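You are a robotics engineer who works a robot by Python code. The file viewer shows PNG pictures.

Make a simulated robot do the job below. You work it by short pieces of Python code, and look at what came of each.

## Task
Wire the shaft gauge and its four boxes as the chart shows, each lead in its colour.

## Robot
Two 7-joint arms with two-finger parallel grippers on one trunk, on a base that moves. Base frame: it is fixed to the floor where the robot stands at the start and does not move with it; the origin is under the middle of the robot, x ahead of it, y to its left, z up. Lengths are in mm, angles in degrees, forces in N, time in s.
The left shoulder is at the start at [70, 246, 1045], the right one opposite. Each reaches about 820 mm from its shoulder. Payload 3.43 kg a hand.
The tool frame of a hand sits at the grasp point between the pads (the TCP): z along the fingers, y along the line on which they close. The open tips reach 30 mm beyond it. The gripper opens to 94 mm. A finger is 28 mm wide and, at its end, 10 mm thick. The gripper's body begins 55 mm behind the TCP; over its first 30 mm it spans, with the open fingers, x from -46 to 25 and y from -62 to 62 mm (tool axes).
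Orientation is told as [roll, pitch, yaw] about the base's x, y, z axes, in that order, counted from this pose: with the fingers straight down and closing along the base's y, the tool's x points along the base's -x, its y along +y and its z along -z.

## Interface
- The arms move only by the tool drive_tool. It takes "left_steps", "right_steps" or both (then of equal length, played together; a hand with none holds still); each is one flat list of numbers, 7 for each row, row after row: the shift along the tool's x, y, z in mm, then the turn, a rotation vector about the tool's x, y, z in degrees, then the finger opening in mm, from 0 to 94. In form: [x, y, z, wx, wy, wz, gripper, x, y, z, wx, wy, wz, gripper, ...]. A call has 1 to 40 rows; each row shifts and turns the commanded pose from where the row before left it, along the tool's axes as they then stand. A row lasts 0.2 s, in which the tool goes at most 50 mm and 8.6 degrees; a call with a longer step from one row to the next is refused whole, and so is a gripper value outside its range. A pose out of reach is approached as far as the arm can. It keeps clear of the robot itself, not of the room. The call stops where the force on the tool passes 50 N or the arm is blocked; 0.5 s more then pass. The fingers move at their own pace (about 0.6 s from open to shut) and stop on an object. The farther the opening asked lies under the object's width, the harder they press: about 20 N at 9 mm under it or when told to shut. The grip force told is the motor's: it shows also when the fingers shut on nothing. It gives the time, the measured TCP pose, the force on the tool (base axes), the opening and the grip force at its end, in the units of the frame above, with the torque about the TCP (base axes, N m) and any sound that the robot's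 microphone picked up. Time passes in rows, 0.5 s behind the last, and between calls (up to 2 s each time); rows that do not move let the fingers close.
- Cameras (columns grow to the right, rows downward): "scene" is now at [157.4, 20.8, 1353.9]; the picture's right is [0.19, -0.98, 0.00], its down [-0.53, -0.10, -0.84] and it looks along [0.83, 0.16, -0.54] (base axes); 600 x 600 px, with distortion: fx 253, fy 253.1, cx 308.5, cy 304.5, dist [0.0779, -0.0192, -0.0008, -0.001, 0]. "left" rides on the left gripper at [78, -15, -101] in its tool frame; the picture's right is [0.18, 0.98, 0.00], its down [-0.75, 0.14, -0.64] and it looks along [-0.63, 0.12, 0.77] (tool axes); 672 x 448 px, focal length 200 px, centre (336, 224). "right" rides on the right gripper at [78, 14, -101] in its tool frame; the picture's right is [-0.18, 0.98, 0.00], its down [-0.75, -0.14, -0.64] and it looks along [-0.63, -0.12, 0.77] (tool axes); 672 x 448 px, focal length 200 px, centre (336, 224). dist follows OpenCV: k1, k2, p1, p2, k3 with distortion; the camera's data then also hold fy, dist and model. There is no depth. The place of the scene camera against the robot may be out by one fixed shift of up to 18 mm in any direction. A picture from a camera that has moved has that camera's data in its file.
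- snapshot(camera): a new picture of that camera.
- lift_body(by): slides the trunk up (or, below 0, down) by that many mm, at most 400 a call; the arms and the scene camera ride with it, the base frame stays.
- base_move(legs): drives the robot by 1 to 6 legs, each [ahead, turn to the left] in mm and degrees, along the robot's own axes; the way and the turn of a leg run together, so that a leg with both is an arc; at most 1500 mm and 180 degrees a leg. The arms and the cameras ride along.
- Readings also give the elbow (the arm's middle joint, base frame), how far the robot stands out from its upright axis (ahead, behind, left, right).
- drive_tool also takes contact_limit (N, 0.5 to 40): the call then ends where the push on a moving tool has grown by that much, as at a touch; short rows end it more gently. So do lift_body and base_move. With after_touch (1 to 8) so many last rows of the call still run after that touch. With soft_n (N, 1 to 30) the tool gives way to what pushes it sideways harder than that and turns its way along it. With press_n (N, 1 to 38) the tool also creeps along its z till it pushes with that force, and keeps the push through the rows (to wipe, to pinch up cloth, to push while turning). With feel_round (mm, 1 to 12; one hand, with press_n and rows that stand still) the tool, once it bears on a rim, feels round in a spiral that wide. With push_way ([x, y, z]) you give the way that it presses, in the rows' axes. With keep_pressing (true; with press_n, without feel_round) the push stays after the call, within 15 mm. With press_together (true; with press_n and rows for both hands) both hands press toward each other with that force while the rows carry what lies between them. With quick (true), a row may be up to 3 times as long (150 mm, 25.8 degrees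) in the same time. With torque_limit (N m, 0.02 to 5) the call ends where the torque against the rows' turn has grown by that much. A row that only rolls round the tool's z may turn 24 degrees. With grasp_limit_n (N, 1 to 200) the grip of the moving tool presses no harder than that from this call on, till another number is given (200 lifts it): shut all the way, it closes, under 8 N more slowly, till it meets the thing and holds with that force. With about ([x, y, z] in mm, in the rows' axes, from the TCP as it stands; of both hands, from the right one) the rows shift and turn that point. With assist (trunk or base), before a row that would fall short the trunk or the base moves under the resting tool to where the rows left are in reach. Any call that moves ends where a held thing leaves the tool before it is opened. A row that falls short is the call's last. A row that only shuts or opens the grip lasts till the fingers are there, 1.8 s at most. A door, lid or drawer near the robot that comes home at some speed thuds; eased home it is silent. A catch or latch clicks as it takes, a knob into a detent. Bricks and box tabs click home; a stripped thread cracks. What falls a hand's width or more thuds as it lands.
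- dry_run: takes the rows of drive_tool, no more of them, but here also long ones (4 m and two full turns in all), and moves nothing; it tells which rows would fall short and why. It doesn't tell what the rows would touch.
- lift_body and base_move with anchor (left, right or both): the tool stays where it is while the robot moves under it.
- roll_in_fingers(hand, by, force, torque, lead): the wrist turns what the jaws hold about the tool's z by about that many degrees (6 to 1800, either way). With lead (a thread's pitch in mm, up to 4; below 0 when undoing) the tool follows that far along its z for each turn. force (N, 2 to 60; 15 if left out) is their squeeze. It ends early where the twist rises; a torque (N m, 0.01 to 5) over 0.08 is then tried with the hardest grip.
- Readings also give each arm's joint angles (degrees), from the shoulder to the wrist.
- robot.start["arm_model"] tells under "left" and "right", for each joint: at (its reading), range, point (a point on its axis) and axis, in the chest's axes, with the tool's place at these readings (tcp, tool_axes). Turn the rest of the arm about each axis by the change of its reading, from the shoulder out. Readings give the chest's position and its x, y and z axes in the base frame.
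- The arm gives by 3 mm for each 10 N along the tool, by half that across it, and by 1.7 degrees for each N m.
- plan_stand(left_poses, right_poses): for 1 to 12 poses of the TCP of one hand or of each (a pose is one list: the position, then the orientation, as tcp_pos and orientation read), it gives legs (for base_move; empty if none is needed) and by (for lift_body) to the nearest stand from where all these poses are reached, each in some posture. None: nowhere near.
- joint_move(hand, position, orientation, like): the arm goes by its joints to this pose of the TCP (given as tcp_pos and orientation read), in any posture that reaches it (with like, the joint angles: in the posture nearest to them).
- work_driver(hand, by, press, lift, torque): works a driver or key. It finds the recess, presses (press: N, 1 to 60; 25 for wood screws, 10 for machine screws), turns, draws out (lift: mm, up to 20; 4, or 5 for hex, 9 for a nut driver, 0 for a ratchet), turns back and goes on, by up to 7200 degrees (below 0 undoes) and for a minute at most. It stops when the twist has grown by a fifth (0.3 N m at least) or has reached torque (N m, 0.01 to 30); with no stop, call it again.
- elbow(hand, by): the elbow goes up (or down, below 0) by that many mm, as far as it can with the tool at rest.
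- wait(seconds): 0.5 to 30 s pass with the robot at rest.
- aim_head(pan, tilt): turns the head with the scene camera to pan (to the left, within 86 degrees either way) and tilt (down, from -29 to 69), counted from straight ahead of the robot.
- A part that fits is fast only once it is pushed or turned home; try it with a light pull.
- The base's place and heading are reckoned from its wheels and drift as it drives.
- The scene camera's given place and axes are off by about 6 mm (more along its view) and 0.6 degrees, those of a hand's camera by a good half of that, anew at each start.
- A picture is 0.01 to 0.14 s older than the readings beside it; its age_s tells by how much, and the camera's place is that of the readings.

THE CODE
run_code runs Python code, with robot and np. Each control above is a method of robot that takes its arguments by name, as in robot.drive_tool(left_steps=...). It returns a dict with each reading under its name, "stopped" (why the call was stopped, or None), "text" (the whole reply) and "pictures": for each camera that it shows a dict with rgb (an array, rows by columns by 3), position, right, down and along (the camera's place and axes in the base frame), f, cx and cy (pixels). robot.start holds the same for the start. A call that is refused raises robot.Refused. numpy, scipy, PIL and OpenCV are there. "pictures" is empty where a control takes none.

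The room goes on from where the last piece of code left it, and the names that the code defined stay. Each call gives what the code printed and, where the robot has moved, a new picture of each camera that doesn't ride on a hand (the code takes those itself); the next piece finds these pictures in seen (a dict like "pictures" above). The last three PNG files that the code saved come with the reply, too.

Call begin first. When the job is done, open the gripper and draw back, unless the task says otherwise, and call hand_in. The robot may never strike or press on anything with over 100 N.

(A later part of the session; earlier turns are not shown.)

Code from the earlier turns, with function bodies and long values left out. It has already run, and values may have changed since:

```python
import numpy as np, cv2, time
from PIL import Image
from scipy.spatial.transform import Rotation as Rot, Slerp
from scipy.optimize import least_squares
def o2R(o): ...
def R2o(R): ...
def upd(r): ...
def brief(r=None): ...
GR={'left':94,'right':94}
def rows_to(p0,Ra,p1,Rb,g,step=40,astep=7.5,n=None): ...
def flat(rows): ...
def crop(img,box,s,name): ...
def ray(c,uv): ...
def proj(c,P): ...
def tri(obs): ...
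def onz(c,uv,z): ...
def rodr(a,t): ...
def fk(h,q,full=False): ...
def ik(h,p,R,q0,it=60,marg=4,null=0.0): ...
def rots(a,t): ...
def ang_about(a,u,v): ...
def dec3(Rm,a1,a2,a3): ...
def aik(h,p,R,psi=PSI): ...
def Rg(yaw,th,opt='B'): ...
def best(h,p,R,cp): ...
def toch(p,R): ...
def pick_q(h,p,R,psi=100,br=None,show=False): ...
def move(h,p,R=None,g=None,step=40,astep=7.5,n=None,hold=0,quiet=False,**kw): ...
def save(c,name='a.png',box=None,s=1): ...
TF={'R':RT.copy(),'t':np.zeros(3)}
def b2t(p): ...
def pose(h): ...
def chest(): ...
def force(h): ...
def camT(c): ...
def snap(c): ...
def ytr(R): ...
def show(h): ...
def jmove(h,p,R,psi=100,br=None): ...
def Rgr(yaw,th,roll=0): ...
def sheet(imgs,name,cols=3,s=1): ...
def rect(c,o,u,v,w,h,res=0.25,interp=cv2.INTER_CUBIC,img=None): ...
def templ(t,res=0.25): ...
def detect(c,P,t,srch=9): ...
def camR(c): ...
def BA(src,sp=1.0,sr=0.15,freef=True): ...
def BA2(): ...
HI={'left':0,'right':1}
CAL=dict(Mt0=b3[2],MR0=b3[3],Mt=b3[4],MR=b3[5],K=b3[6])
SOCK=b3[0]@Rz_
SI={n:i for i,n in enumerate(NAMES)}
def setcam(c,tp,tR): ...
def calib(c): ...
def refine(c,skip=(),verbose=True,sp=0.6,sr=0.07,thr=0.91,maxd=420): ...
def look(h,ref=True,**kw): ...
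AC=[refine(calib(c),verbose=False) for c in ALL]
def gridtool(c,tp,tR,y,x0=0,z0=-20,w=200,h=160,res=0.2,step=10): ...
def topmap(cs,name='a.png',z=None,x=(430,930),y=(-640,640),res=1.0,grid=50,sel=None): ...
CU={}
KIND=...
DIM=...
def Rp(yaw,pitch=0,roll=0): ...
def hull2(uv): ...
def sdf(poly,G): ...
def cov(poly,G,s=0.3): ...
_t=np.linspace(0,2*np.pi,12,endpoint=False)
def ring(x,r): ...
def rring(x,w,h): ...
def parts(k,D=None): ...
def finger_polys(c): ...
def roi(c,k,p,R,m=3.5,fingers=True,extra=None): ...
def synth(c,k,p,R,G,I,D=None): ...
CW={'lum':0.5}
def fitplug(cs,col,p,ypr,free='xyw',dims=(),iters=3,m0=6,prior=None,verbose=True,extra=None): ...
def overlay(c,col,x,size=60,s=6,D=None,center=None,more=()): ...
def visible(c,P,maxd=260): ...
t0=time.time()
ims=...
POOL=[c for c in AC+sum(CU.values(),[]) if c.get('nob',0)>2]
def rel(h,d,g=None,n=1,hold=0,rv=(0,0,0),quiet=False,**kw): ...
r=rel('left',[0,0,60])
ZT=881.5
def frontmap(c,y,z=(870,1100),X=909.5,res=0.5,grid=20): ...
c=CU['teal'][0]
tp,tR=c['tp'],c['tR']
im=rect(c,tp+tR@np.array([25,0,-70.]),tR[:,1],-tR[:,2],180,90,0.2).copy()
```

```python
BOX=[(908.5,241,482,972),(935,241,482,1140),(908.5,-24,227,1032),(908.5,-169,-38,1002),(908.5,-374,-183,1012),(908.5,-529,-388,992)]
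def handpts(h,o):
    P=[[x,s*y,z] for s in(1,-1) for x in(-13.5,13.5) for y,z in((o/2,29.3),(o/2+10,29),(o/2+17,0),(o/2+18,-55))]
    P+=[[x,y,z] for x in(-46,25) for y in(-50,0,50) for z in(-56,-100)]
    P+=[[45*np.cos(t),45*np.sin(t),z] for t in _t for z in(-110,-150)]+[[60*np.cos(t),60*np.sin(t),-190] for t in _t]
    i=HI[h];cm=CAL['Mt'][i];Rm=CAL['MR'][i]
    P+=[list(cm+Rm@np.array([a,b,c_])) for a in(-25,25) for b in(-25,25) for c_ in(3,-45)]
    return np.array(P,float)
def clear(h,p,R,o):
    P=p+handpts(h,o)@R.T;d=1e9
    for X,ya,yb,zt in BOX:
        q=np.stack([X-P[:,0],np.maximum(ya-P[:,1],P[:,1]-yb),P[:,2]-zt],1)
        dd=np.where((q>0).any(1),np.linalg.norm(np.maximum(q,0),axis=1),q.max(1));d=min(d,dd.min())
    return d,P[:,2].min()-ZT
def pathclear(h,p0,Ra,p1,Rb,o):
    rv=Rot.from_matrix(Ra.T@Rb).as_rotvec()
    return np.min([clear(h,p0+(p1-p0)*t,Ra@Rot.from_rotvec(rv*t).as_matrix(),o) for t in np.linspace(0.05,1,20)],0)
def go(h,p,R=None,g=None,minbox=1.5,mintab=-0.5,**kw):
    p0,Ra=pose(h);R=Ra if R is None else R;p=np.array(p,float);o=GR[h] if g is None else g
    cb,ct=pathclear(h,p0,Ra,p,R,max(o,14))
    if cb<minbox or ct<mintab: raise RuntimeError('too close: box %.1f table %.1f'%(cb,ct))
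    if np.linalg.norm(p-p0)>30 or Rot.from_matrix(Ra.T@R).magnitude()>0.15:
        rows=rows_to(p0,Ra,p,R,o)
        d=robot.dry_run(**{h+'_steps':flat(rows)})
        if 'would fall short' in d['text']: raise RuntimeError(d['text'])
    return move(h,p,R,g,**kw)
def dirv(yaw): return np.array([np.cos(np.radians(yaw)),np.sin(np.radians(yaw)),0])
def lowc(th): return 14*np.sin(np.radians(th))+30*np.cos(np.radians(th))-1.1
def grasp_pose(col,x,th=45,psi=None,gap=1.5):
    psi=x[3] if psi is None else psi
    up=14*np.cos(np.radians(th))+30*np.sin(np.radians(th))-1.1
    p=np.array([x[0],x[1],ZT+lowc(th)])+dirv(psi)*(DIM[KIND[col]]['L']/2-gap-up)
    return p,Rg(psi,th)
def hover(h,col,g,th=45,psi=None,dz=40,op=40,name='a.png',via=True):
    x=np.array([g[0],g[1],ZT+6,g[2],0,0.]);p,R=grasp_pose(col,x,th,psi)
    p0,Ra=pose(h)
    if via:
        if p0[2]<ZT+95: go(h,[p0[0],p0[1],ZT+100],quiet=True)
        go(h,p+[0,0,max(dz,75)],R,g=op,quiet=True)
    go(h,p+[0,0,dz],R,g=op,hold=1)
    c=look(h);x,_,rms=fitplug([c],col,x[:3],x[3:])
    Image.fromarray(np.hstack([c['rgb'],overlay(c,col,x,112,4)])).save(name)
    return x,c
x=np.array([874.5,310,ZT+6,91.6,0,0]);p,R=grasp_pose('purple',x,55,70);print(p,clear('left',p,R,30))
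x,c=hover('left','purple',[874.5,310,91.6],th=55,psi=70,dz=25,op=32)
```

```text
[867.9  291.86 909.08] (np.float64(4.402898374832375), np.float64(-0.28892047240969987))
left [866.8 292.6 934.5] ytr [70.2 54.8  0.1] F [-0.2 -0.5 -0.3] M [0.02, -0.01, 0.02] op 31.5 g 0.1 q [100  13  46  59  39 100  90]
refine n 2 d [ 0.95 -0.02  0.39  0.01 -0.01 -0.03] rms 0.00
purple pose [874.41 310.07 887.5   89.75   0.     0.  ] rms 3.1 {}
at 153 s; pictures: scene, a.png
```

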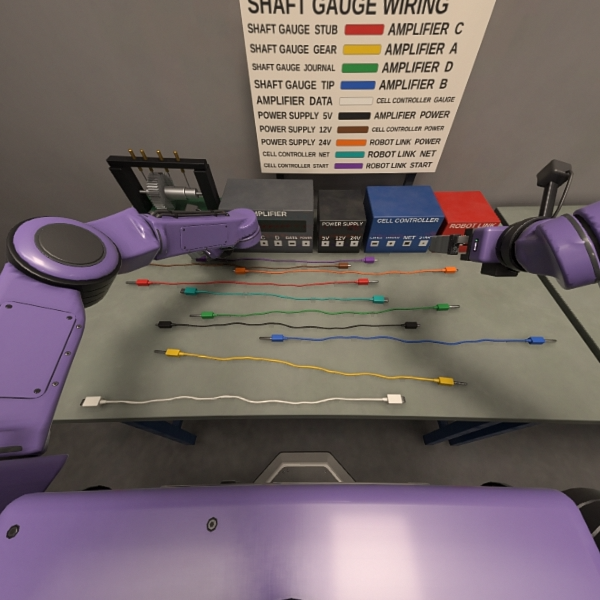

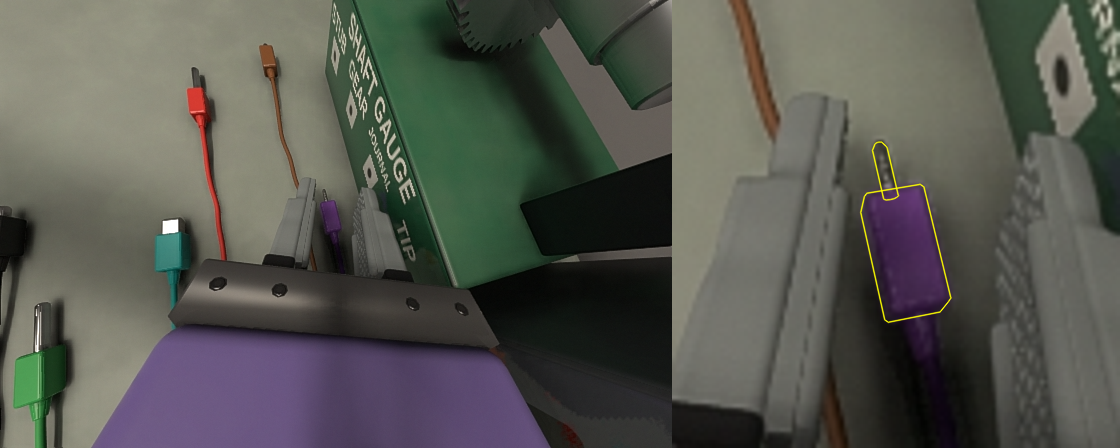

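```python
def corr(h,c,p,R,**kw):
    rv=np.degrees(Rot.from_matrix(R@c['tR'].T).as_rotvec())
    return rel(h,np.array(p)-c['tp'],rv=rv,**kw)
def view(c,col,x,name='a.png',more=()):
    Image.fromarray(np.hstack([c['rgb'],overlay(c,col,x,112,4,more=more)])).save(name)
p,R=grasp_pose('purple',x,55,70)
r=corr('left',c,p+[0,0,14],R,n=2)
r=rel('left',[0,0,-8.5],n=3,contact_limit=3)
r=rel('left',[0,0,0],g=17,hold=3,grasp_limit_n=8)
c=look('left');x2,_,_=fitplug([c],'purple',x[:3],[75,0,0]);view(c,'purple',x2);print(c['tp'])
```

```text
left [868.3 292.  921.5] ytr [69.7 55.2 -0.1] F [ 0.7 -0.1  0.6] M [0.03, -0.02, -0.01] op 31.5 g 0.0 q [98 12 45 58 39 99 91]
left [868.2 292.5 913.7] ytr [69.6 55.1 -0.1] F [ 0.1 -0.2 -1. ] M [-0.02, 0.0, -0.02] op 31.5 g 0.0 q [97 12 46 56 39 99 91]
left [867.7 292.1 913.2] ytr [69.6 55.1 -0.1] F [-0.3  0.8  0.1] M [0.0, -0.01, -0.02] op 16.9 g 0.1 q [97 12 45 57 39 99 91]
refine n 3 d [ 0.37 -0.17  0.23  0.09 -0.   -0.06] rms 0.04
purple pose [873.39 310.63 887.5   78.1    0.     0.  ] rms 5.0 {}
[867.87 292.   913.68]
at 156 s; pictures: scene, a.png
```

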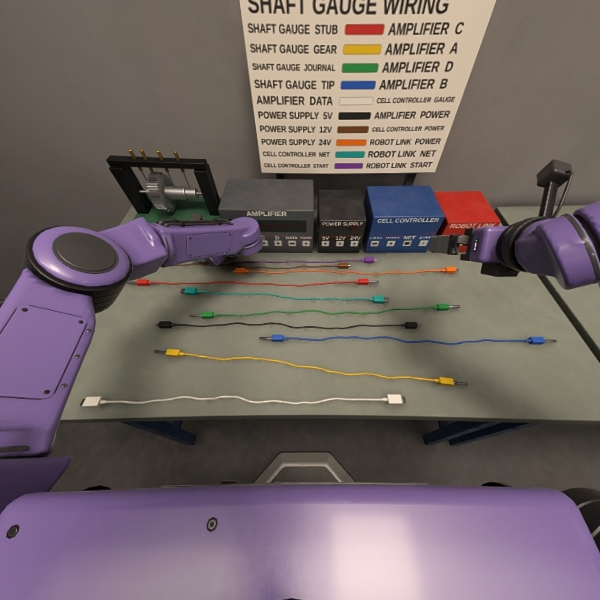

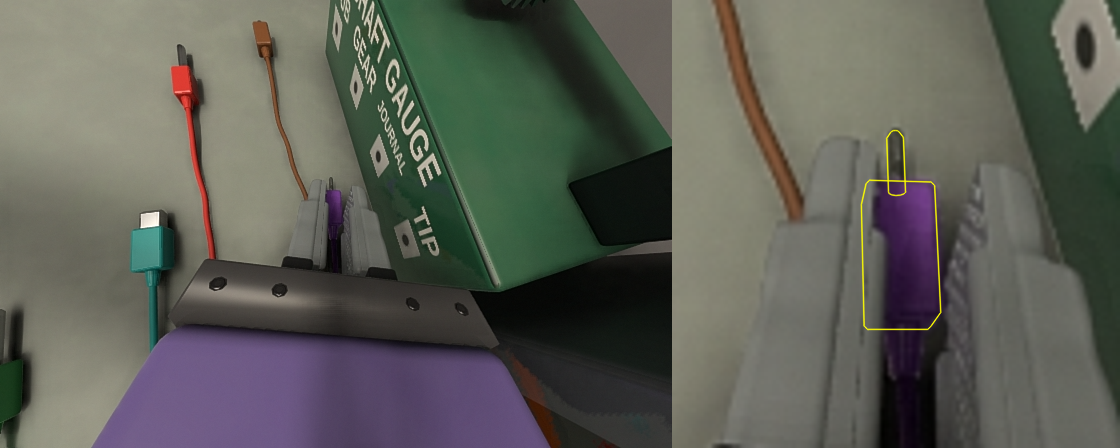

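```python
r=rel('left',[0,0,-7],n=10,contact_limit=2.5)
r=rel('left',[0,0,1.0])
r=rel('left',[0,0,0],g=0,hold=3,grasp_limit_n=200)
c=look('left');x2,_,_=fitplug([c],'purple',x[:3],[70,0,0]);print(c['tp'],ytr(c['tR']))
def inhand(c,x):
    R=Rp(*x[3:]);return c['tR'].T@(x[:3]-c['tp']),c['tR'].T@R
def fromhand(c,ih):
    R=c['tR']@ih[1];e=Rot.from_matrix(R).as_euler('ZYX',degrees=True);return np.r_[c['tp']+c['tR']@ih[0],e[0],-e[1],e[2]]
IH={'left':inhand(c,x2)};print(IH['left'][0])
im1=overlay(c,'purple',x2,64,7)
r=rel('left',[-10,0,50],n=4,hold=2)
c2=look('left');x3=fromhand(c2,IH['left'])
Image.fromarray(np.hstack([c2['rgb'],im1,overlay(c2,'purple',x3,64,7)])).save('a.png')
```

```text
!! stopped: stopped in row 7 (left hand): the force on the tool changed by as much as was asked; the commanded pose now lies on the row's line, as far along as the tool got
left [867.1 291.1 912.2] ytr [69.6 55.2 -0.2] F [-0.7  0.4  1.2] M [0.05, 0.01, 0.0] op 16.9 g 0.1 q [96 12 45 56 39 99 92]
left [867.2 291.2 912.2] ytr [69.6 55.2 -0.2] F [ 0.1 -1.2  1.4] M [0.03, 0.02, 0.0] op 16.8 g 0.1 q [96 12 45 56 39 99 92]
left [867.3 291.5 912.5] ytr [69.5 55.2 -0.2] F [ 0.  -0.8  0.2] M [0.02, 0.01, 0.02] op 13.1 g 19.9 q [96 12 45 56 39 99 91]
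refine n 3 d [-0.14  0.82 -0.2   0.02  0.    0.03] rms 0.03
purple pose [873.35 311.97 887.5   67.44   0.     0.  ] rms 4.7 {}
[867.63 292.13 911.9 ] [69.59 55.26 -0.19]
[-8.33 -1.47 30.83]
left [858.5 291.3 962.5] ytr [69.6 55.2 -0.2] F [ 0.3 -0.  -0.2] M [0.0, -0.02, -0.03] op 13.1 g 20.3 q [105  15  45  65  39 103  89]
refine n 3 d [-0.58  1.02  0.05  0.02  0.   -0.01] rms 0.01
at 161 s; pictures: scene, a.png
```

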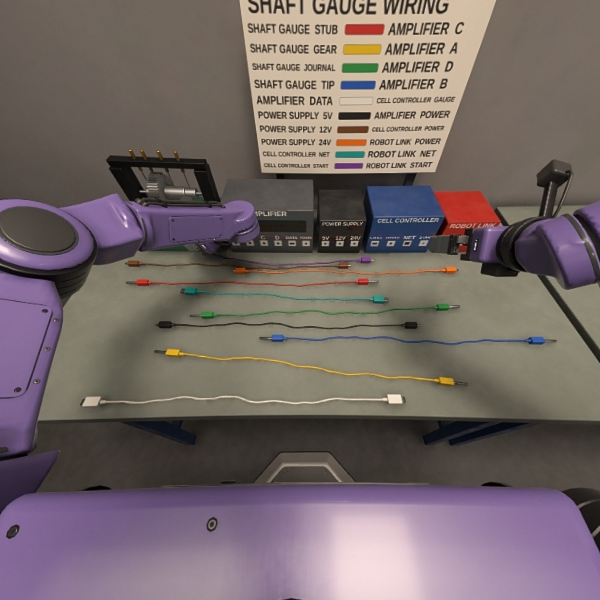

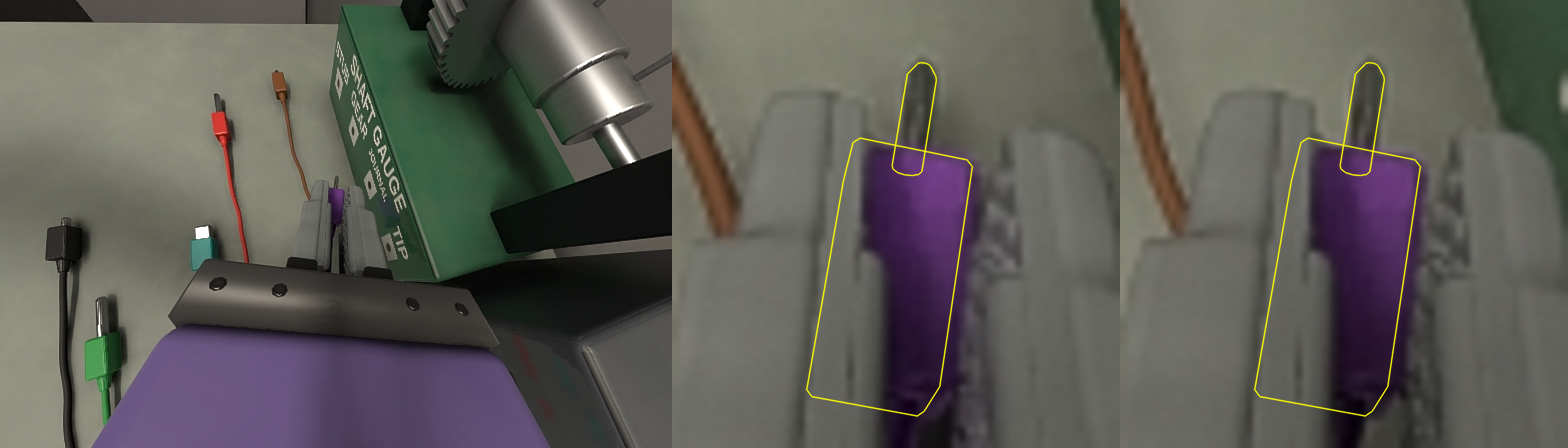

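```python
r=go('left',[810,265,ZT+85],Rg(35,50),step=25)
cr=look('right');xr,_,_=fitplug([cr],'purple',[872,-185,ZT+6],[-92,0,0],m0=8)
x=xr.copy();p,R=grasp_pose('purple',x,55,-72);print(p,clear('right',p,R,30))
x,c=hover('right','purple',[xr[0],xr[1],xr[3]],th=55,psi=-72,dz=25,op=32)
```

```text
left [809.7 266.  966.5] ytr [35.1 50.1  0.3] F [ 0.4 -0.6 -0.1] M [0.0, -0.01, -0.02] op 13.1 g 20.0 q [116  36  45 102  28  82  91]
refine n 2 d [-0.13 -0.34 -0.11 -0.01  0.01 -0.02] rms 0.01
purple pose [ 871.96 -183.26  887.5   -91.28    0.      0.  ] rms 3.9 {}
[ 865.99 -164.9   909.08] (np.float64(4.701488494541991), np.float64(-0.28892047240969987))
right [ 864.7 -165.8  932.1] ytr [-72.   55.1  -0.2] F [-0.1  0.5  0.7] M [-0.01, -0.01, -0.04] op 31.6 g 0.1 q [ 86  -3  67  39  15 120  76]
refine n 4 d [ 1.06  0.01  0.84 -0.   -0.01 -0.06] rms 0.03
purple pose [ 872.44 -183.26  887.5   -89.53    0.      0.  ] rms 5.2 {}
at 167 s; pictures: scene, a.png
```

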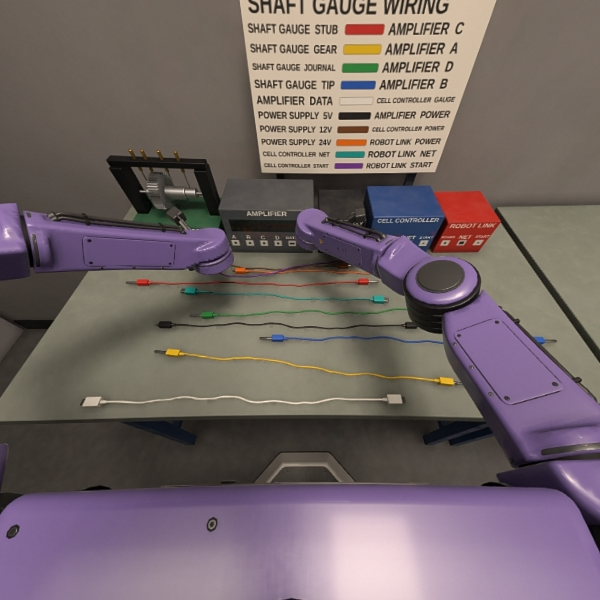

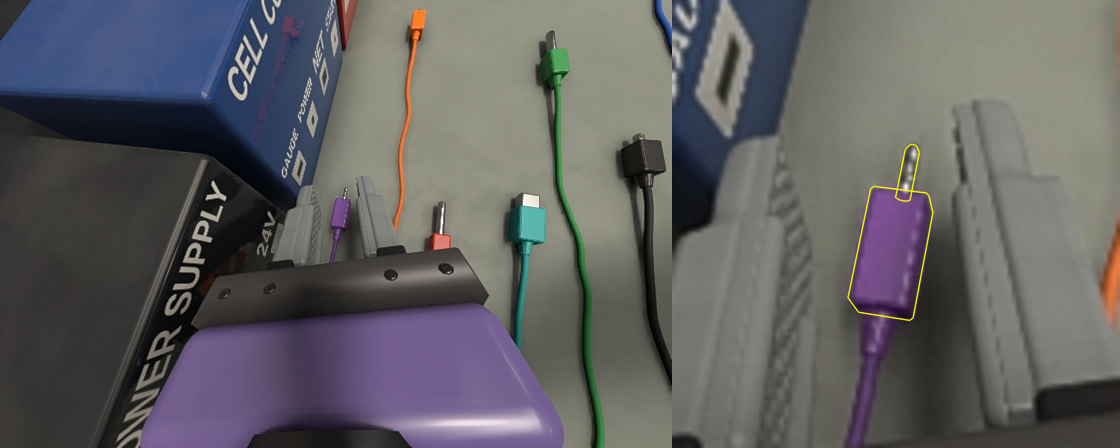

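```python
def finish_grab(h,col,x,psi,name='a.png',lift=45,back=0):
    r=rel(h,[0,0,0],g=0,hold=1,grasp_limit_n=6,quiet=True)
    r=rel(h,[0,0,0],g=0,hold=3,grasp_limit_n=200)
    c=look(h);yw=ytr(c['tR'])[0];x2,_,_=fitplug([c],col,[x[0],x[1],ZT+DIM[KIND[col]]['H']/2],[yw,0,0],m0=4)
    IH[h]=inhand(c,x2);print('tcp',c['tp'],ytr(c['tR']),'in hand',IH[h][0]);GRAB[h]=c
    im1=overlay(c,col,x2,80,5)
    r=rel(h,np.array([back,0,lift])-dirv(psi)*5,n=4,hold=2)
    c2=look(h,verbose=False);x3=fromhand(c2,IH[h])
    Image.fromarray(np.hstack([c2['rgb'][:400],im1,overlay(c2,col,x3,80,5)])).save(name)
GRAB={}
p,R=grasp_pose('purple',x,55,-72)
r=corr('right',c,p+[0,0,14],R,n=2)
r=rel('right',[0,0,-17],n=17,contact_limit=2.5)
r=rel('right',[0,0,1.0],quiet=True)
finish_grab('right','purple',x,-72,back=-10)
```

```text
right [ 865.1 -164.4  923.4] ytr [-72.   55.2  -0.2] F [ 0.7  0.1 -0.4] M [-0.03, 0.01, -0.01] op 31.6 g 0.1 q [ 84  -4  67  36  15 118  76]
!! stopped: stopped in row 17 (right hand): the force on the tool changed by as much as was asked; the commanded pose now lies on the row's line, as far along as the tool got
right [ 867.7 -165.6  908.9] ytr [-71.9  55.2  -0.2] F [ 0.7 -1.2  1.2] M [-0.02, 0.01, -0.01] op 31.8 g 0.0 q [ 82  -6  68  31  15 116  77]
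right [ 868.3 -164.9  909.6] ytr [-72.1  54.9   0.1] F [0.3 0.1 1.5] M [0.02, 0.0, -0.03] op 12.9 g 20.2 q [ 82  -7  68  30  15 116  76]
refine n 4 d [ 0.11  0.5  -0.38 -0.03  0.    0.07] rms 0.04
purple pose [ 872.8  -186.32  887.5   -68.99    0.      0.  ] rms 5.2 {}
tcp [ 867.38 -164.24  909.26] [-72.    54.99   0.08] in hand [-4.82  1.64 31.06]
right [ 853.3 -160.9  955.7] ytr [-72.   55.1   0.1] F [-0.2  0.1  0.5] M [0.02, -0.05, 0.03] op 12.9 g 19.6 q [ 90   0  66  46  16 124  76]
at 176 s; pictures: scene, a.png
```

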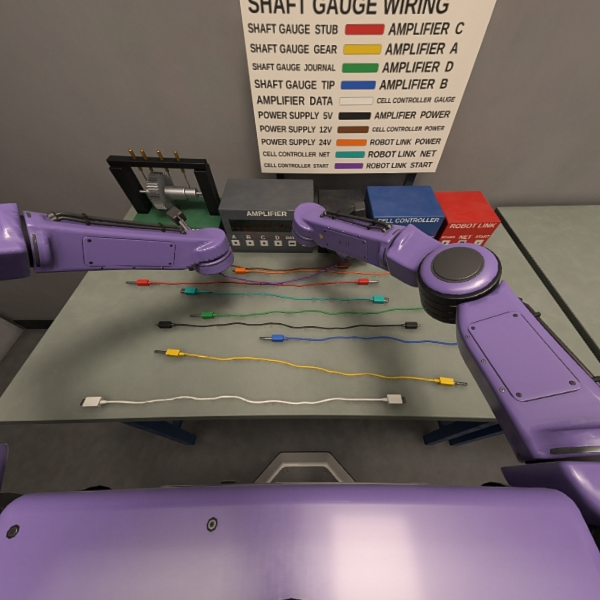

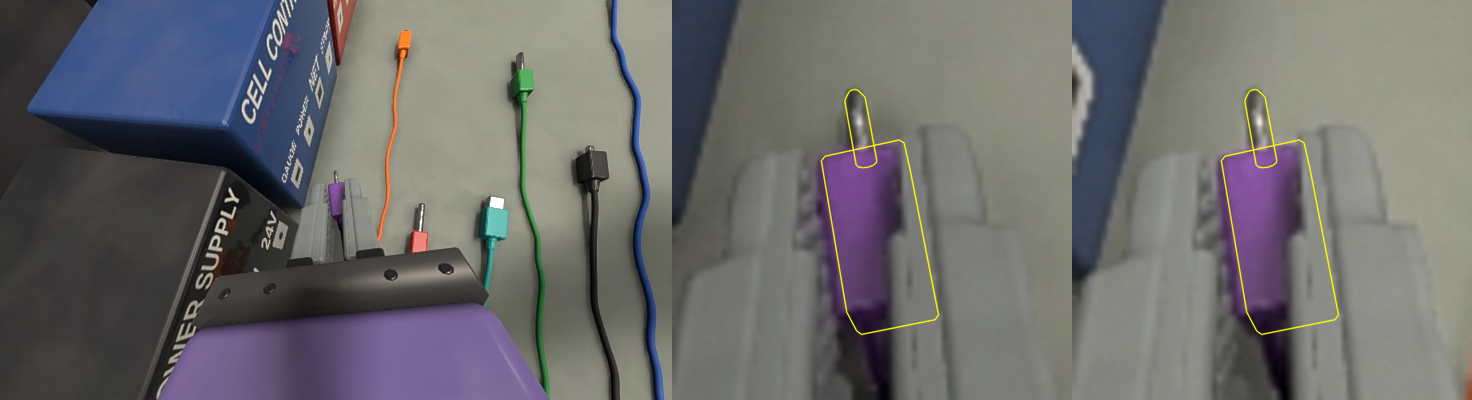

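```python
def go2(pl,Rl,pr,Rr,step=30,astep=6,hold=0,**kw):
    T={'left':(np.array(pl,float),Rl),'right':(np.array(pr,float),Rr)};n=1
    for h,(p,R) in T.items():
        p0,Ra=pose(h);cb,ct=pathclear(h,p0,Ra,p,R,max(GR[h],14))
        if cb<1.5 or ct<-0.5: raise RuntimeError('%s too close: box %.1f table %.1f'%(h,cb,ct))
        n=max(n,len(rows_to(p0,Ra,p,R,0,step,astep)))
    a={h+'_steps':flat(rows_to(*pose(h),p,R,GR[h],n=n)+[[0]*6+[GR[h]]]*hold) for h,(p,R) in T.items()}
    d=robot.dry_run(**a)
    if 'would fall short' in d['text']: raise RuntimeError(d['text'])
    r=upd(robot.drive_tool(**a,**kw))
    for k in r:
        if 'reach' in k or 'sound' in k or 'heard' in k: print('!!',k,r[k])
    if r['stopped']: print('!! stopped:',r['stopped'])
    show('left');show('right');return r
def straighten(h,col):
    "take the plug as square to the pads; keep the measured tip"
    p,R=IH[h];k=KIND[col];e=DIM[k]['L']/2+DIM[k]['pl'];tip=p+R[:,0]*e
    ax=R[:,0].copy();ax[1]=0;ax/=np.linalg.norm(ax);yy=np.array([0,-1.,0]);Rn=np.stack([ax,yy,np.cross(ax,yy)],1)
    IH[h]=(tip-ax*e,Rn);print('tip in hand',tip,'tilt',np.degrees(np.arctan2(ax[2],ax[0])))
def tipof(h,col): p,R=IH[h];k=KIND[col];return p+R[:,0]*(DIM[k]['L']/2+DIM[k]['pl'])
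def ins_pose(h,col,sock,d):
    "tool pose with the plug square to the socket and its tip d before the plate"
    R=IH[h][1].T;return SOCK[SI[sock]]-[d,0,0]-R@tipof(h,col),R
straighten('right','purple');straighten('left','purple')
p,R=ins_pose('right','purple','CSTART',40);print(p,ytr(R))
r=go2([790,180,ZT+100],Rg(0,50),[830,-220,ZT+100],Rg(-50,55))
r=go2([790,10,ZT+100],Rg(-30,52),p+[0,0,30],R)
p,R=ins_pose('right','purple','CSTART',12)
r=go('right',p,R,hold=2,step=15)
c=look('right');x=fromhand(c,IH['right']);tip=c['tp']+c['tR']@tipof('right','purple');print('tip-socket',tip-SOCK[SI['CSTART']],x[3:])
view(c,'purple',x,more=[SOCK[SI['CSTART']]])
```

```text
tip in hand [10.65  0.22 53.14] tilt 54.98486417888584
tip in hand [ 7.05 -0.45 52.99] tilt 55.24904827757382
[ 818.15 -349.61  942.06] [ 0.   54.98  0.  ]
left [789.9 181.8 980.5] ytr [-0.  50.   0.2] F [-0.4  0.1 -0.7] M [0.02, 0.02, 0.0] op 13.1 g 20.0 q [118  43  48 114  26  59  80]
right [ 832.3 -220.6  979.7] ytr [-49.9  55.2  -0.1] F [ 0.3 -0.   0. ] M [-0.01, 0.0, 0.01] op 13.0 g 20.4 q [ 99  27  66  87  11 112  79]
left [789.5   8.2 980.9] ytr [-30.   51.8  -0.3] F [-0.1  0.6 -0.4] M [0.0, 0.0, -0.01] op 13.1 g 19.7 q [111  26  56 103  33  40  72]
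right [ 817.6 -348.4  972.4] ytr [ 0.  54.7 -0.2] F [ 0.9 -0.  -0.6] M [0.02, 0.0, 0.0] op 13.0 g 19.9 q [ 99  72  67 107  26  44  55]
right [ 848.5 -351.1  942. ] ytr [-0.1 55.1  0.3] F [-0.1  0.9 -0.5] M [-0.02, 0.01, 0.0] op 13.0 g 19.8 q [94 65 67 98 24 38 61]
refine n 10 d [-0.45  0.37  0.38 -0.09 -0.    0.09] rms 0.05
tip-socket [-10.43   0.04   0.25] [ 0.1   0.12 -0.31]
at 182 s; pictures: scene, a.png
```

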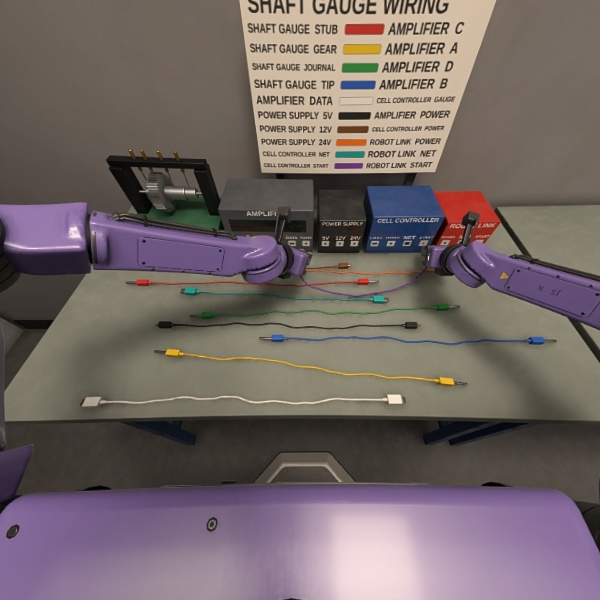

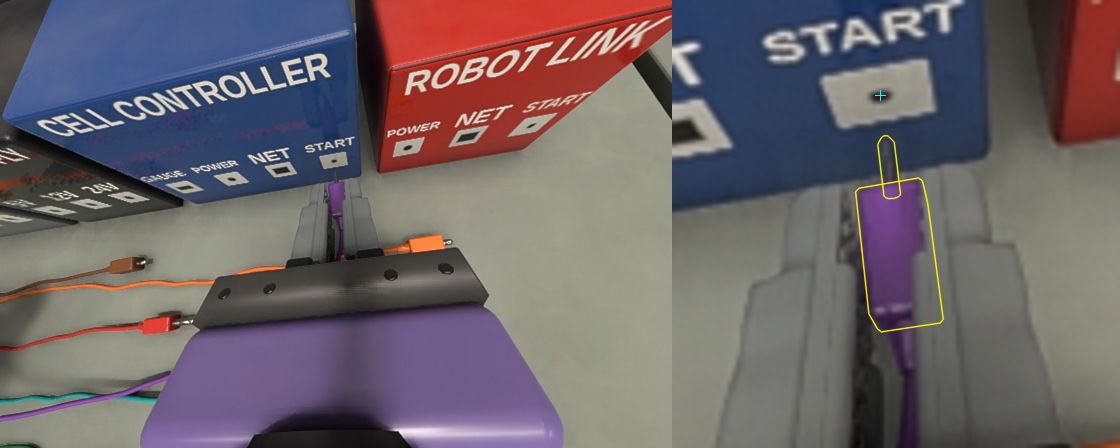

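```python
r=go('left',[815,-190,ZT+75],Rg(-65,58),step=25,hold=2)
cl=look('left');cr=look('right')
x=fromhand(cr,IH['right'])
Image.fromarray(np.hstack([cl['rgb'],overlay(cl,'purple',x,56,8,more=[SOCK[SI['CSTART']]]),overlay(cr,'purple',x,56,8,more=[SOCK[SI['CSTART']]])])).save('a.png')
print(cr['tp']+cr['tR']@tipof('right','purple')-SOCK[SI['CSTART']])
```

```text
left [ 816.  -188.3  959. ] ytr [-65.   58.   -0.1] F [ 0.6 -0.1  0.2] M [-0.02, -0.01, -0.01] op 13.1 g 20.1 q [109 -18  31  58  68 -20  81]
refine n 8 d [ 0.36 -1.42 -1.   -0.1   0.01  0.08] rms 0.04
refine n 10 d [ 0.54 -1.21  0.31 -0.01 -0.01  0.09] rms 0.06
[-10.93   0.3    0.66]
at 184 s; pictures: scene, a.png
```

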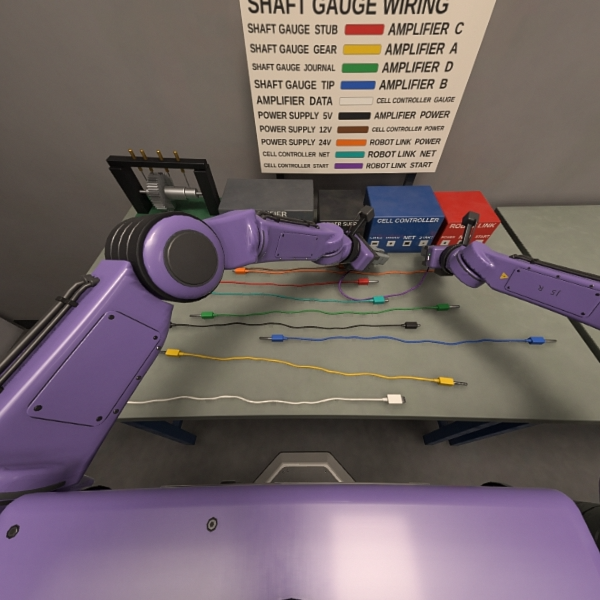

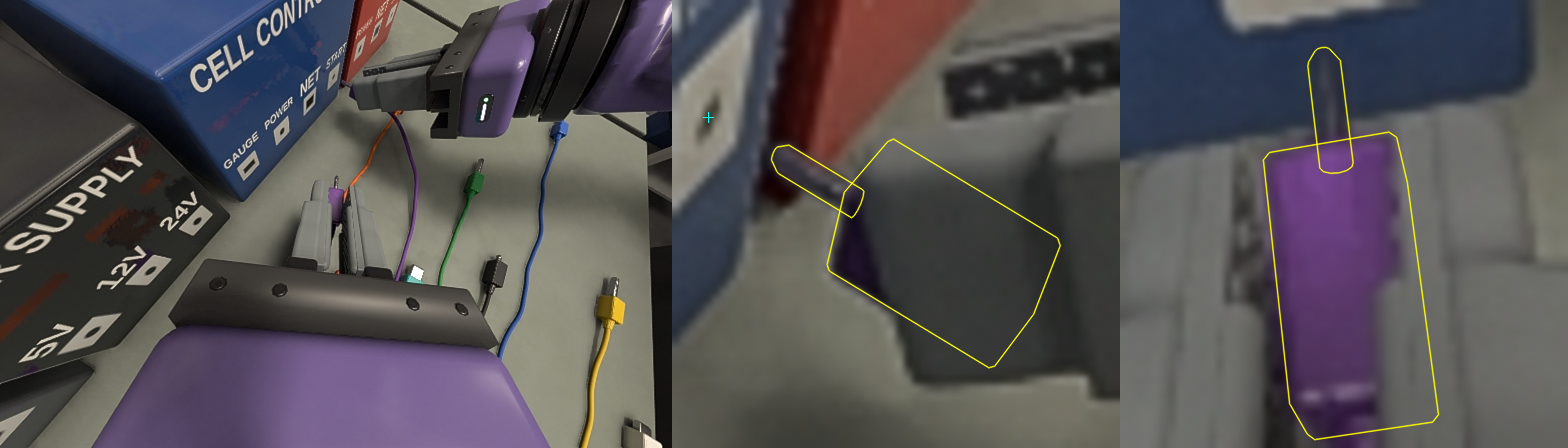

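```python
def state(h,col,sock,name='a.png',size=80,s=5):
    c=look(h,skip=(SI[sock],),verbose=False);x=fromhand(c,IH[h]);e=c['tp']+c['tR']@tipof(h,col)-SOCK[SI[sock]]
    print('tip-socket',e,'ypr',x[3:],'n',c['nob'],'F',np.round(force(h),1))
    if name: Image.fromarray(np.hstack([c['rgb'][:400],overlay(c,col,x,size,s,more=[SOCK[SI[sock]]])])).save(name)
    return c,e,x
def extra(r):
    for k in r:
        if k not in ST0KEYS: print('  >>',k,r[k])
ST0KEYS=set(robot.start.keys())|{"left joints allow a turn about the tool's z of","right joints allow a turn about the tool's z of"}
r=rel('right',[7,-0.1,-0.5],n=3,hold=1)
c,e,x=state('right','purple','CSTART')
r=rel('right',[20,0,0],n=25,contact_limit=4);extra(r)
c,e,x=state('right','purple','CSTART','b.png')
```

```text
right [ 854.2 -349.4  941.6] ytr [ 0.1 55.1  0.2] F [ 0.1 -0.9  0.1] M [0.01, 0.0, 0.0] op 13.0 g 19.9 q [94 64 67 97 24 38 61]
tip-socket [-4.49  0.49  0.57] ypr [ 0.09  0.14 -0.3 ] n 9 F [ 0.1 -0.9  0.1]
!! stopped: stopped in row 15 (right hand): the force on the tool changed by as much as was asked; the commanded pose now lies on the row's line, as far along as the tool got
right [ 863.8 -350.3  941.2] ytr [ 0.  55.2  0.3] F [2.  1.2 0.4] M [0.02, -0.07, 0.04] op 13.0 g 20.0 q [94 62 67 94 26 37 60]
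  >> stopped in row 15 (right hand) the force on the tool changed by as much as was asked; the commanded pose now lies on the row's line, as far along as the tool got
tip-socket [5.9  0.18 0.23] ypr [ 0.09  0.24 -0.34] n 9 F [2.  1.2 0.4]
at 189 s; pictures: scene, a.png, b.png
```

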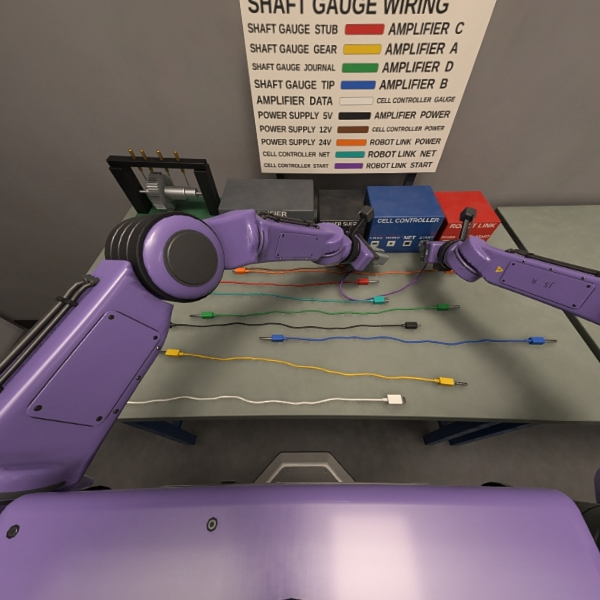

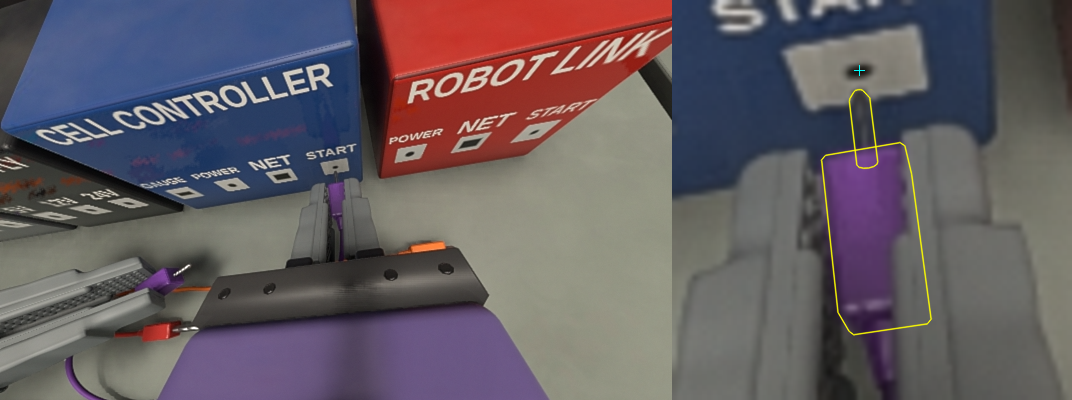

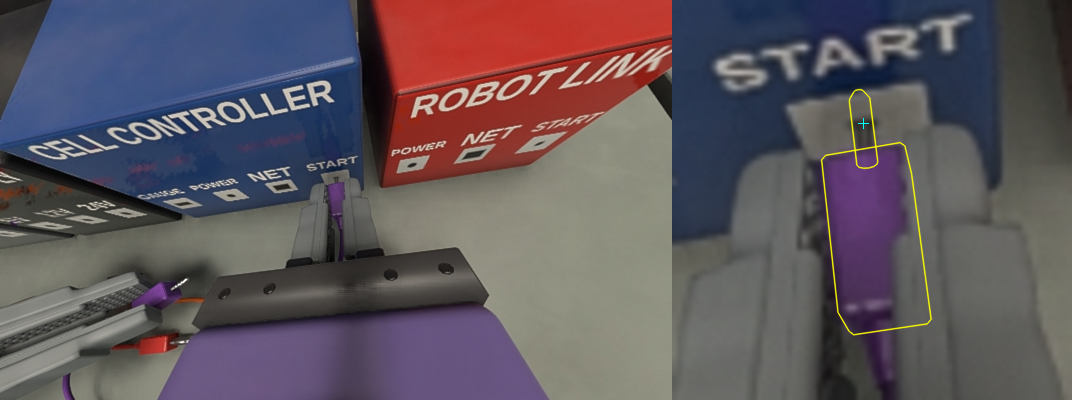

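```python
for i in range(4):
    r=rel('right',[2.5,0,0],n=4,hold=2,contact_limit=12);extra(r)
    c,e,x=state('right','purple','CSTART','b.png')
    if r['stopped'] or force('right')[0]<-10: break
```

```text
right [ 863.9 -350.3  941.3] ytr [-0.  55.1  0.3] F [-2.6 -0.6  0.1] M [-0.01, 0.0, 0.03] op 13.0 g 19.4 q [94 62 67 94 26 37 60]
  >> left_mean force [0.17, 0.05, -0.2]
  >> right_mean force [-2.0, -0.51, 0.7]
tip-socket [5.88 0.18 0.19] ypr [ 0.05  0.09 -0.28] n 9 F [-2.6 -0.6  0.1]
right [ 865.3 -350.5  941.4] ytr [ 0.2 55.   0.2] F [-3.9  0.2 -0.3] M [-0.02, 0.06, -0.02] op 13.0 g 20.0 q [94 62 67 94 27 37 60]
  >> left_mean force [-0.12, -0.26, -0.35]
  >> right_mean force [-4.23, -0.37, 0.25]
tip-socket [7.05 0.15 0.21] ypr [ 0.07  0.03 -0.3 ] n 9 F [-3.9  0.2 -0.3]
right [ 866.  -349.9  942. ] ytr [ 0.1 54.7  0.2] F [-6.9  0.  -2.2] M [0.0, 0.2, 0.01] op 13.0 g 20.1 q [94 62 66 93 28 37 59]
  >> left_mean force [-0.13, 0.25, 0.35]
  >> right_mean force [-7.08, -0.5, -0.66]
tip-socket [8.34 0.09 0.18] ypr [ 0.07 -0.32 -0.26] n 9 F [-6.9  0.  -2.2]
right [ 869.9 -349.9  940.8] ytr [ 0.1 54.8  0.2] F [-7.8  0.   0.7] M [0.0, 0.11, -0.01] op 13.0 g 19.8 q [94 61 67 92 28 36 59]
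  >> left_mean force [0.18, 0.01, -0.05]
  >> right_mean force [-8.5, -1.05, 0.12]
tip-socket [11.68  0.11  0.2 ] ypr [ 0.08 -0.15 -0.28] n 9 F [-7.8  0.   0.7]
at 194 s; pictures: scene, b.png
```

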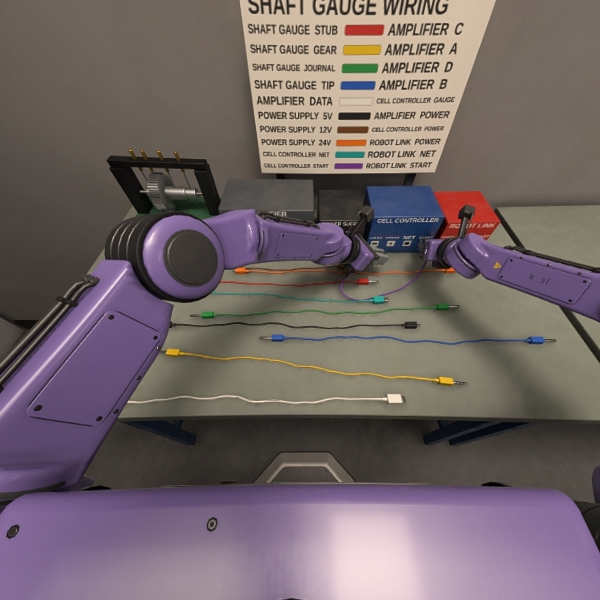

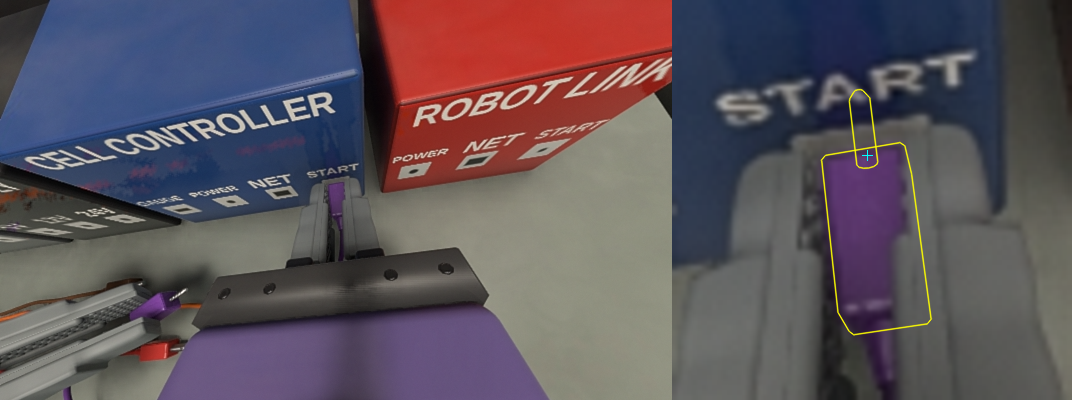

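```python
ST0KEYS|={'left_mean force','right_mean force'}
def mforce(h,r): return TF['R'].T@np.array(r.get(h+'_mean force',r[h+'_contact_force']))
for i in range(6):
    r=rel('right',[2.0,0,0],n=3,hold=2,contact_limit=12,quiet=True);extra(r);F=mforce('right',r);print(F)
    c,e,x=state('right','purple','CSTART','b.png')
    if r['stopped'] or F[0]<-15: break
```

```text
!! heard snap
  >> heard snap
[-8.04  0.35 -0.59]
tip-socket [13.05  0.1   0.22] ypr [ 0.12 -0.28 -0.3 ] n 9 F [-8.3  1.1 -0.4]
[-10.54  -0.2   -1.2 ]
tip-socket [13.44  0.08  0.18] ypr [ 0.06 -0.36 -0.31] n 8 F [-11.3  -0.2  -1. ]
[-15.17  -0.3   -1.12]
tip-socket [13.46  0.06  0.15] ypr [ 0.06 -0.49 -0.25] n 8 F [-15.4   0.1  -1.3]
at 198 s; pictures: scene, b.png
```

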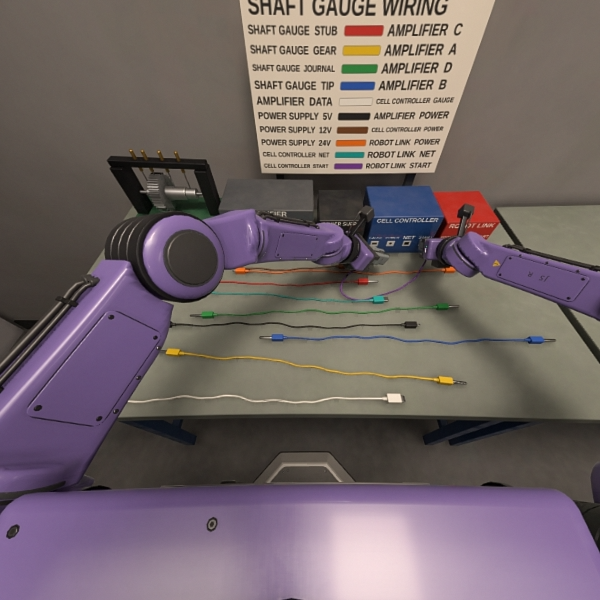

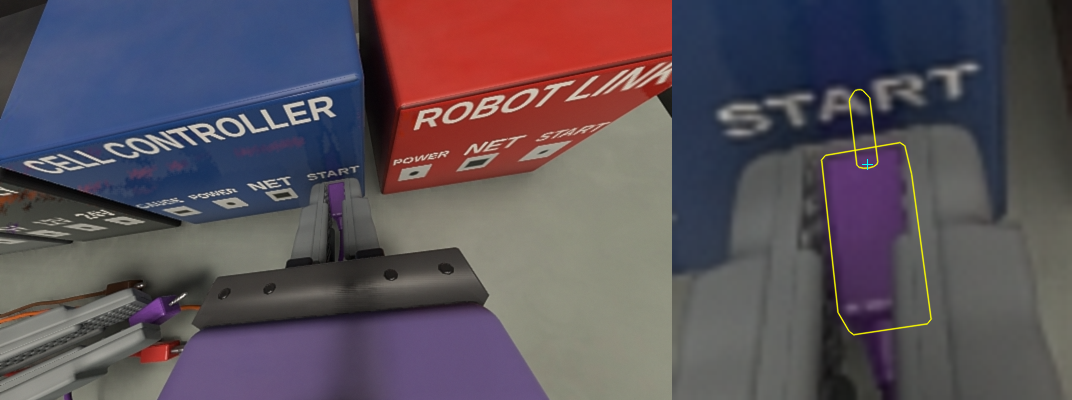

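```python
r=rel('right',[-6.5,0,0],n=3,hold=2,quiet=True);extra(r);print(mforce('right',r))
r=rel('right',[-1.5,0,0],n=2,hold=2,quiet=True);extra(r);print(mforce('right',r))
c,e,x=state('right','purple','CSTART',None)
r=rel('right',[1.0,0,0],n=1,hold=2,quiet=True);extra(r);print(mforce('right',r))
r=rel('right',[0,0,0],g=26,hold=2);extra(r)
r=rel('right',[-12,0,14],n=3,quiet=True);extra(r)
r=rel('right',[-20,0,35],n=3,hold=1);extra(r)
c=look('right');k='s';x=np.r_[SOCK[SI['CSTART']]-[13.7,0,0],0,0,0];x2,_,_=fitplug([c],'purple',x[:3],x[3:],free='xyw');view(c,'purple',x)
```

```text
[-2.82 -1.13 -1.23]
[ 1.58 -1.2  -2.  ]
tip-socket [13.44  0.09  0.22] ypr [-0.02  0.02 -0.34] n 9 F [ 2.3 -1.1 -1.8]
[ 1.31 -2.09 -1.55]
right [ 871.4 -348.6  942.2] ytr [-0.  55.   0.3] F [-0.2 -0.8 -0.1] M [0.02, 0.02, 0.01] op 26.0 g 0.1 q [94 61 67 92 27 36 60]
right [ 837.9 -348.8  991.6] ytr [-0.  55.   0.3] F [-0.1 -0.1  1.4] M [0.01, -0.02, 0.02] op 26.0 g 0.0 q [102  69  66 103  31  43  52]
refine n 8 d [ 0.72 -0.73  0.18 -0.08 -0.01 -0.05] rms 0.06
purple pose [ 893.61 -349.73  920.29    0.59    0.      0.  ] rms 10.1 {}
at 204 s; pictures: scene, a.png
```

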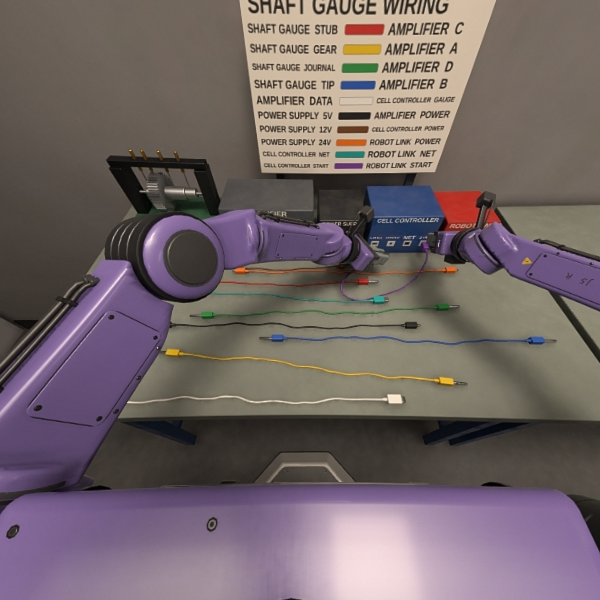

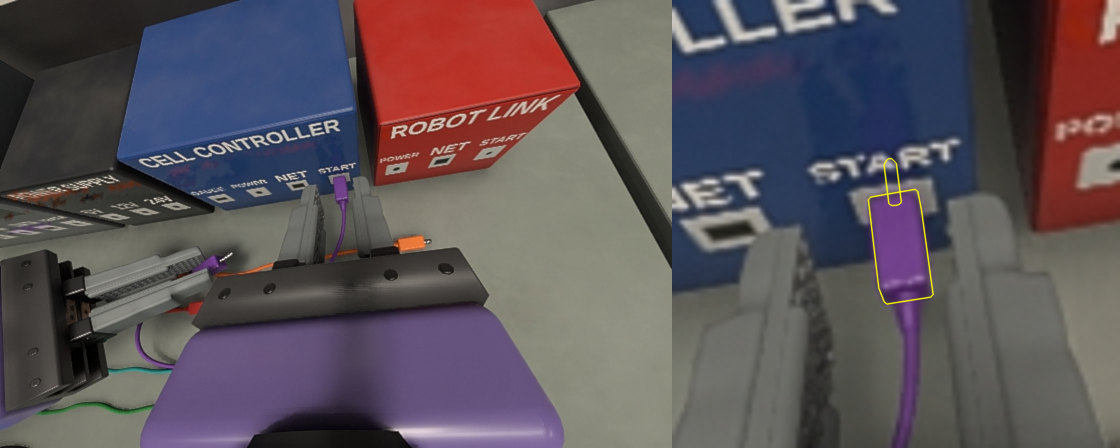

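```python
r=go('right',[740,-470,ZT+170],Rg(0,50),g=40,quiet=True)
def putpose(h,x,y,yaw):
    R=Rp(yaw)@IH[h][1].T;return np.array([x,y,ZT+6])-R@IH[h][0],R
p,R=putpose('left',862,-205,-35);print(p,ytr(R),clear('left',p,R,28))
r=go('left',p+[0,0,20],R,step=15,astep=4,hold=1)
c=look('left');save(c,'b.png')
r=corr('left',c,p+[0,0,5],R,n=3)
r=rel('left',[0,0,-9],n=12,contact_limit=2.5)
c=look('left');print(fromhand(c,IH['left']))
```

```text
[ 844.9  -193.58  911.91] [-35.    55.25   0.  ] (np.float64(24.016681828389892), np.float64(2.6192690068716047))
left [ 843.9 -194.1  933.2] ytr [-35.1  55.4  -0.2] F [ 0.4 -0.5 -0.2] M [-0.01, -0.01, -0.02] op 13.0 g 20.7 q [ 97 -17  49  52  54  24  70]
refine n 9 d [ 0.22 -0.43 -0.4  -0.09  0.01 -0.11] rms 0.05
left [ 845.3 -193.3  917.2] ytr [-34.7  55.    0.1] F [-0.4 -0.3  0.2] M [0.02, -0.04, 0.0] op 13.0 g 19.4 q [ 93 -17  51  49  53  24  68]
!! stopped: stopped in row 11 (left hand): the force on the tool changed by as much as was asked; the commanded pose now lies on the row's line, as far along as the tool got
left [ 844.  -193.7  910.9] ytr [-34.7  55.    0.1] F [ 0.6 -0.7  0. ] M [-0.04, -0.03, 0.02] op 13.0 g 20.1 q [ 92 -17  51  49  51  24  69]
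refine n 8 d [ 0.35 -0.55  0.38 -0.05 -0.   -0.03] rms 0.06
[ 861.49 -204.76  887.13  -34.71   -0.2    -0.19]
at 211 s; pictures: scene, b.png
```

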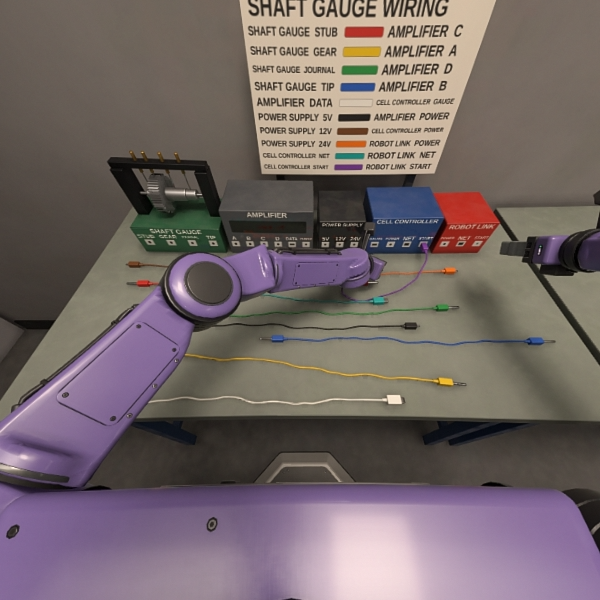

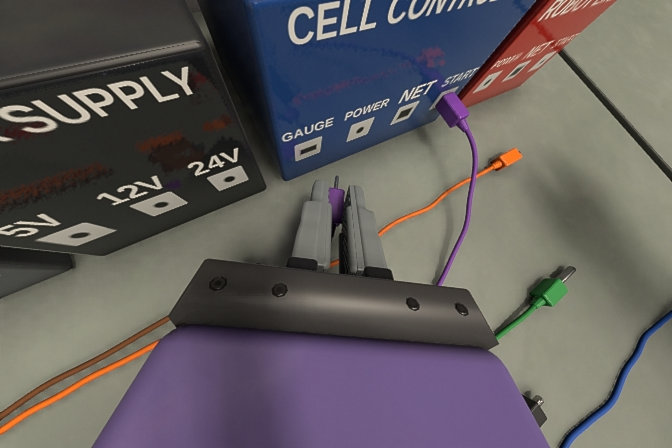

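```python
r=rel('left',[0,0,0],g=17,hold=2,quiet=True);extra(r)
r=rel('left',[0,0,0],g=26,hold=2,quiet=True);extra(r)
r=rel('left',[-8,6,40],n=4,hold=2);extra(r)
c=look('left');x,_,_=fitplug([c],'purple',[861.5,-205,ZT+6],[-35,0,0],m0=8);view(c,'purple',x);xs=x.copy()
r=go('left',[780,-60,ZT+130],Rg(-15,50),g=40,quiet=True)
r=go('left',[720,330,ZT+170],Rg(0,45))
```

```text
left [ 836.1 -186.6  952. ] ytr [-34.6  55.    0.1] F [ 0.4 -0.2  0.3] M [-0.02, 0.03, 0.0] op 26.0 g 0.0 q [100 -14  53  59  51  28  70]
refine n 9 d [ 0.25 -0.96 -0.31 -0.16  0.   -0.03] rms 0.04
purple pose [ 861.3  -203.8   887.5   -75.05    0.      0.  ] rms 6.6 {}
left [ 715.9  329.9 1054. ] ytr [ 0.2 44.8 -0.4] F [-0.   0.7  0.6] M [-0.03, 0.01, 0.02] op 40.1 g 0.1 q [169  62   6 128  54  46  53]
at 219 s; pictures: scene, a.png
```

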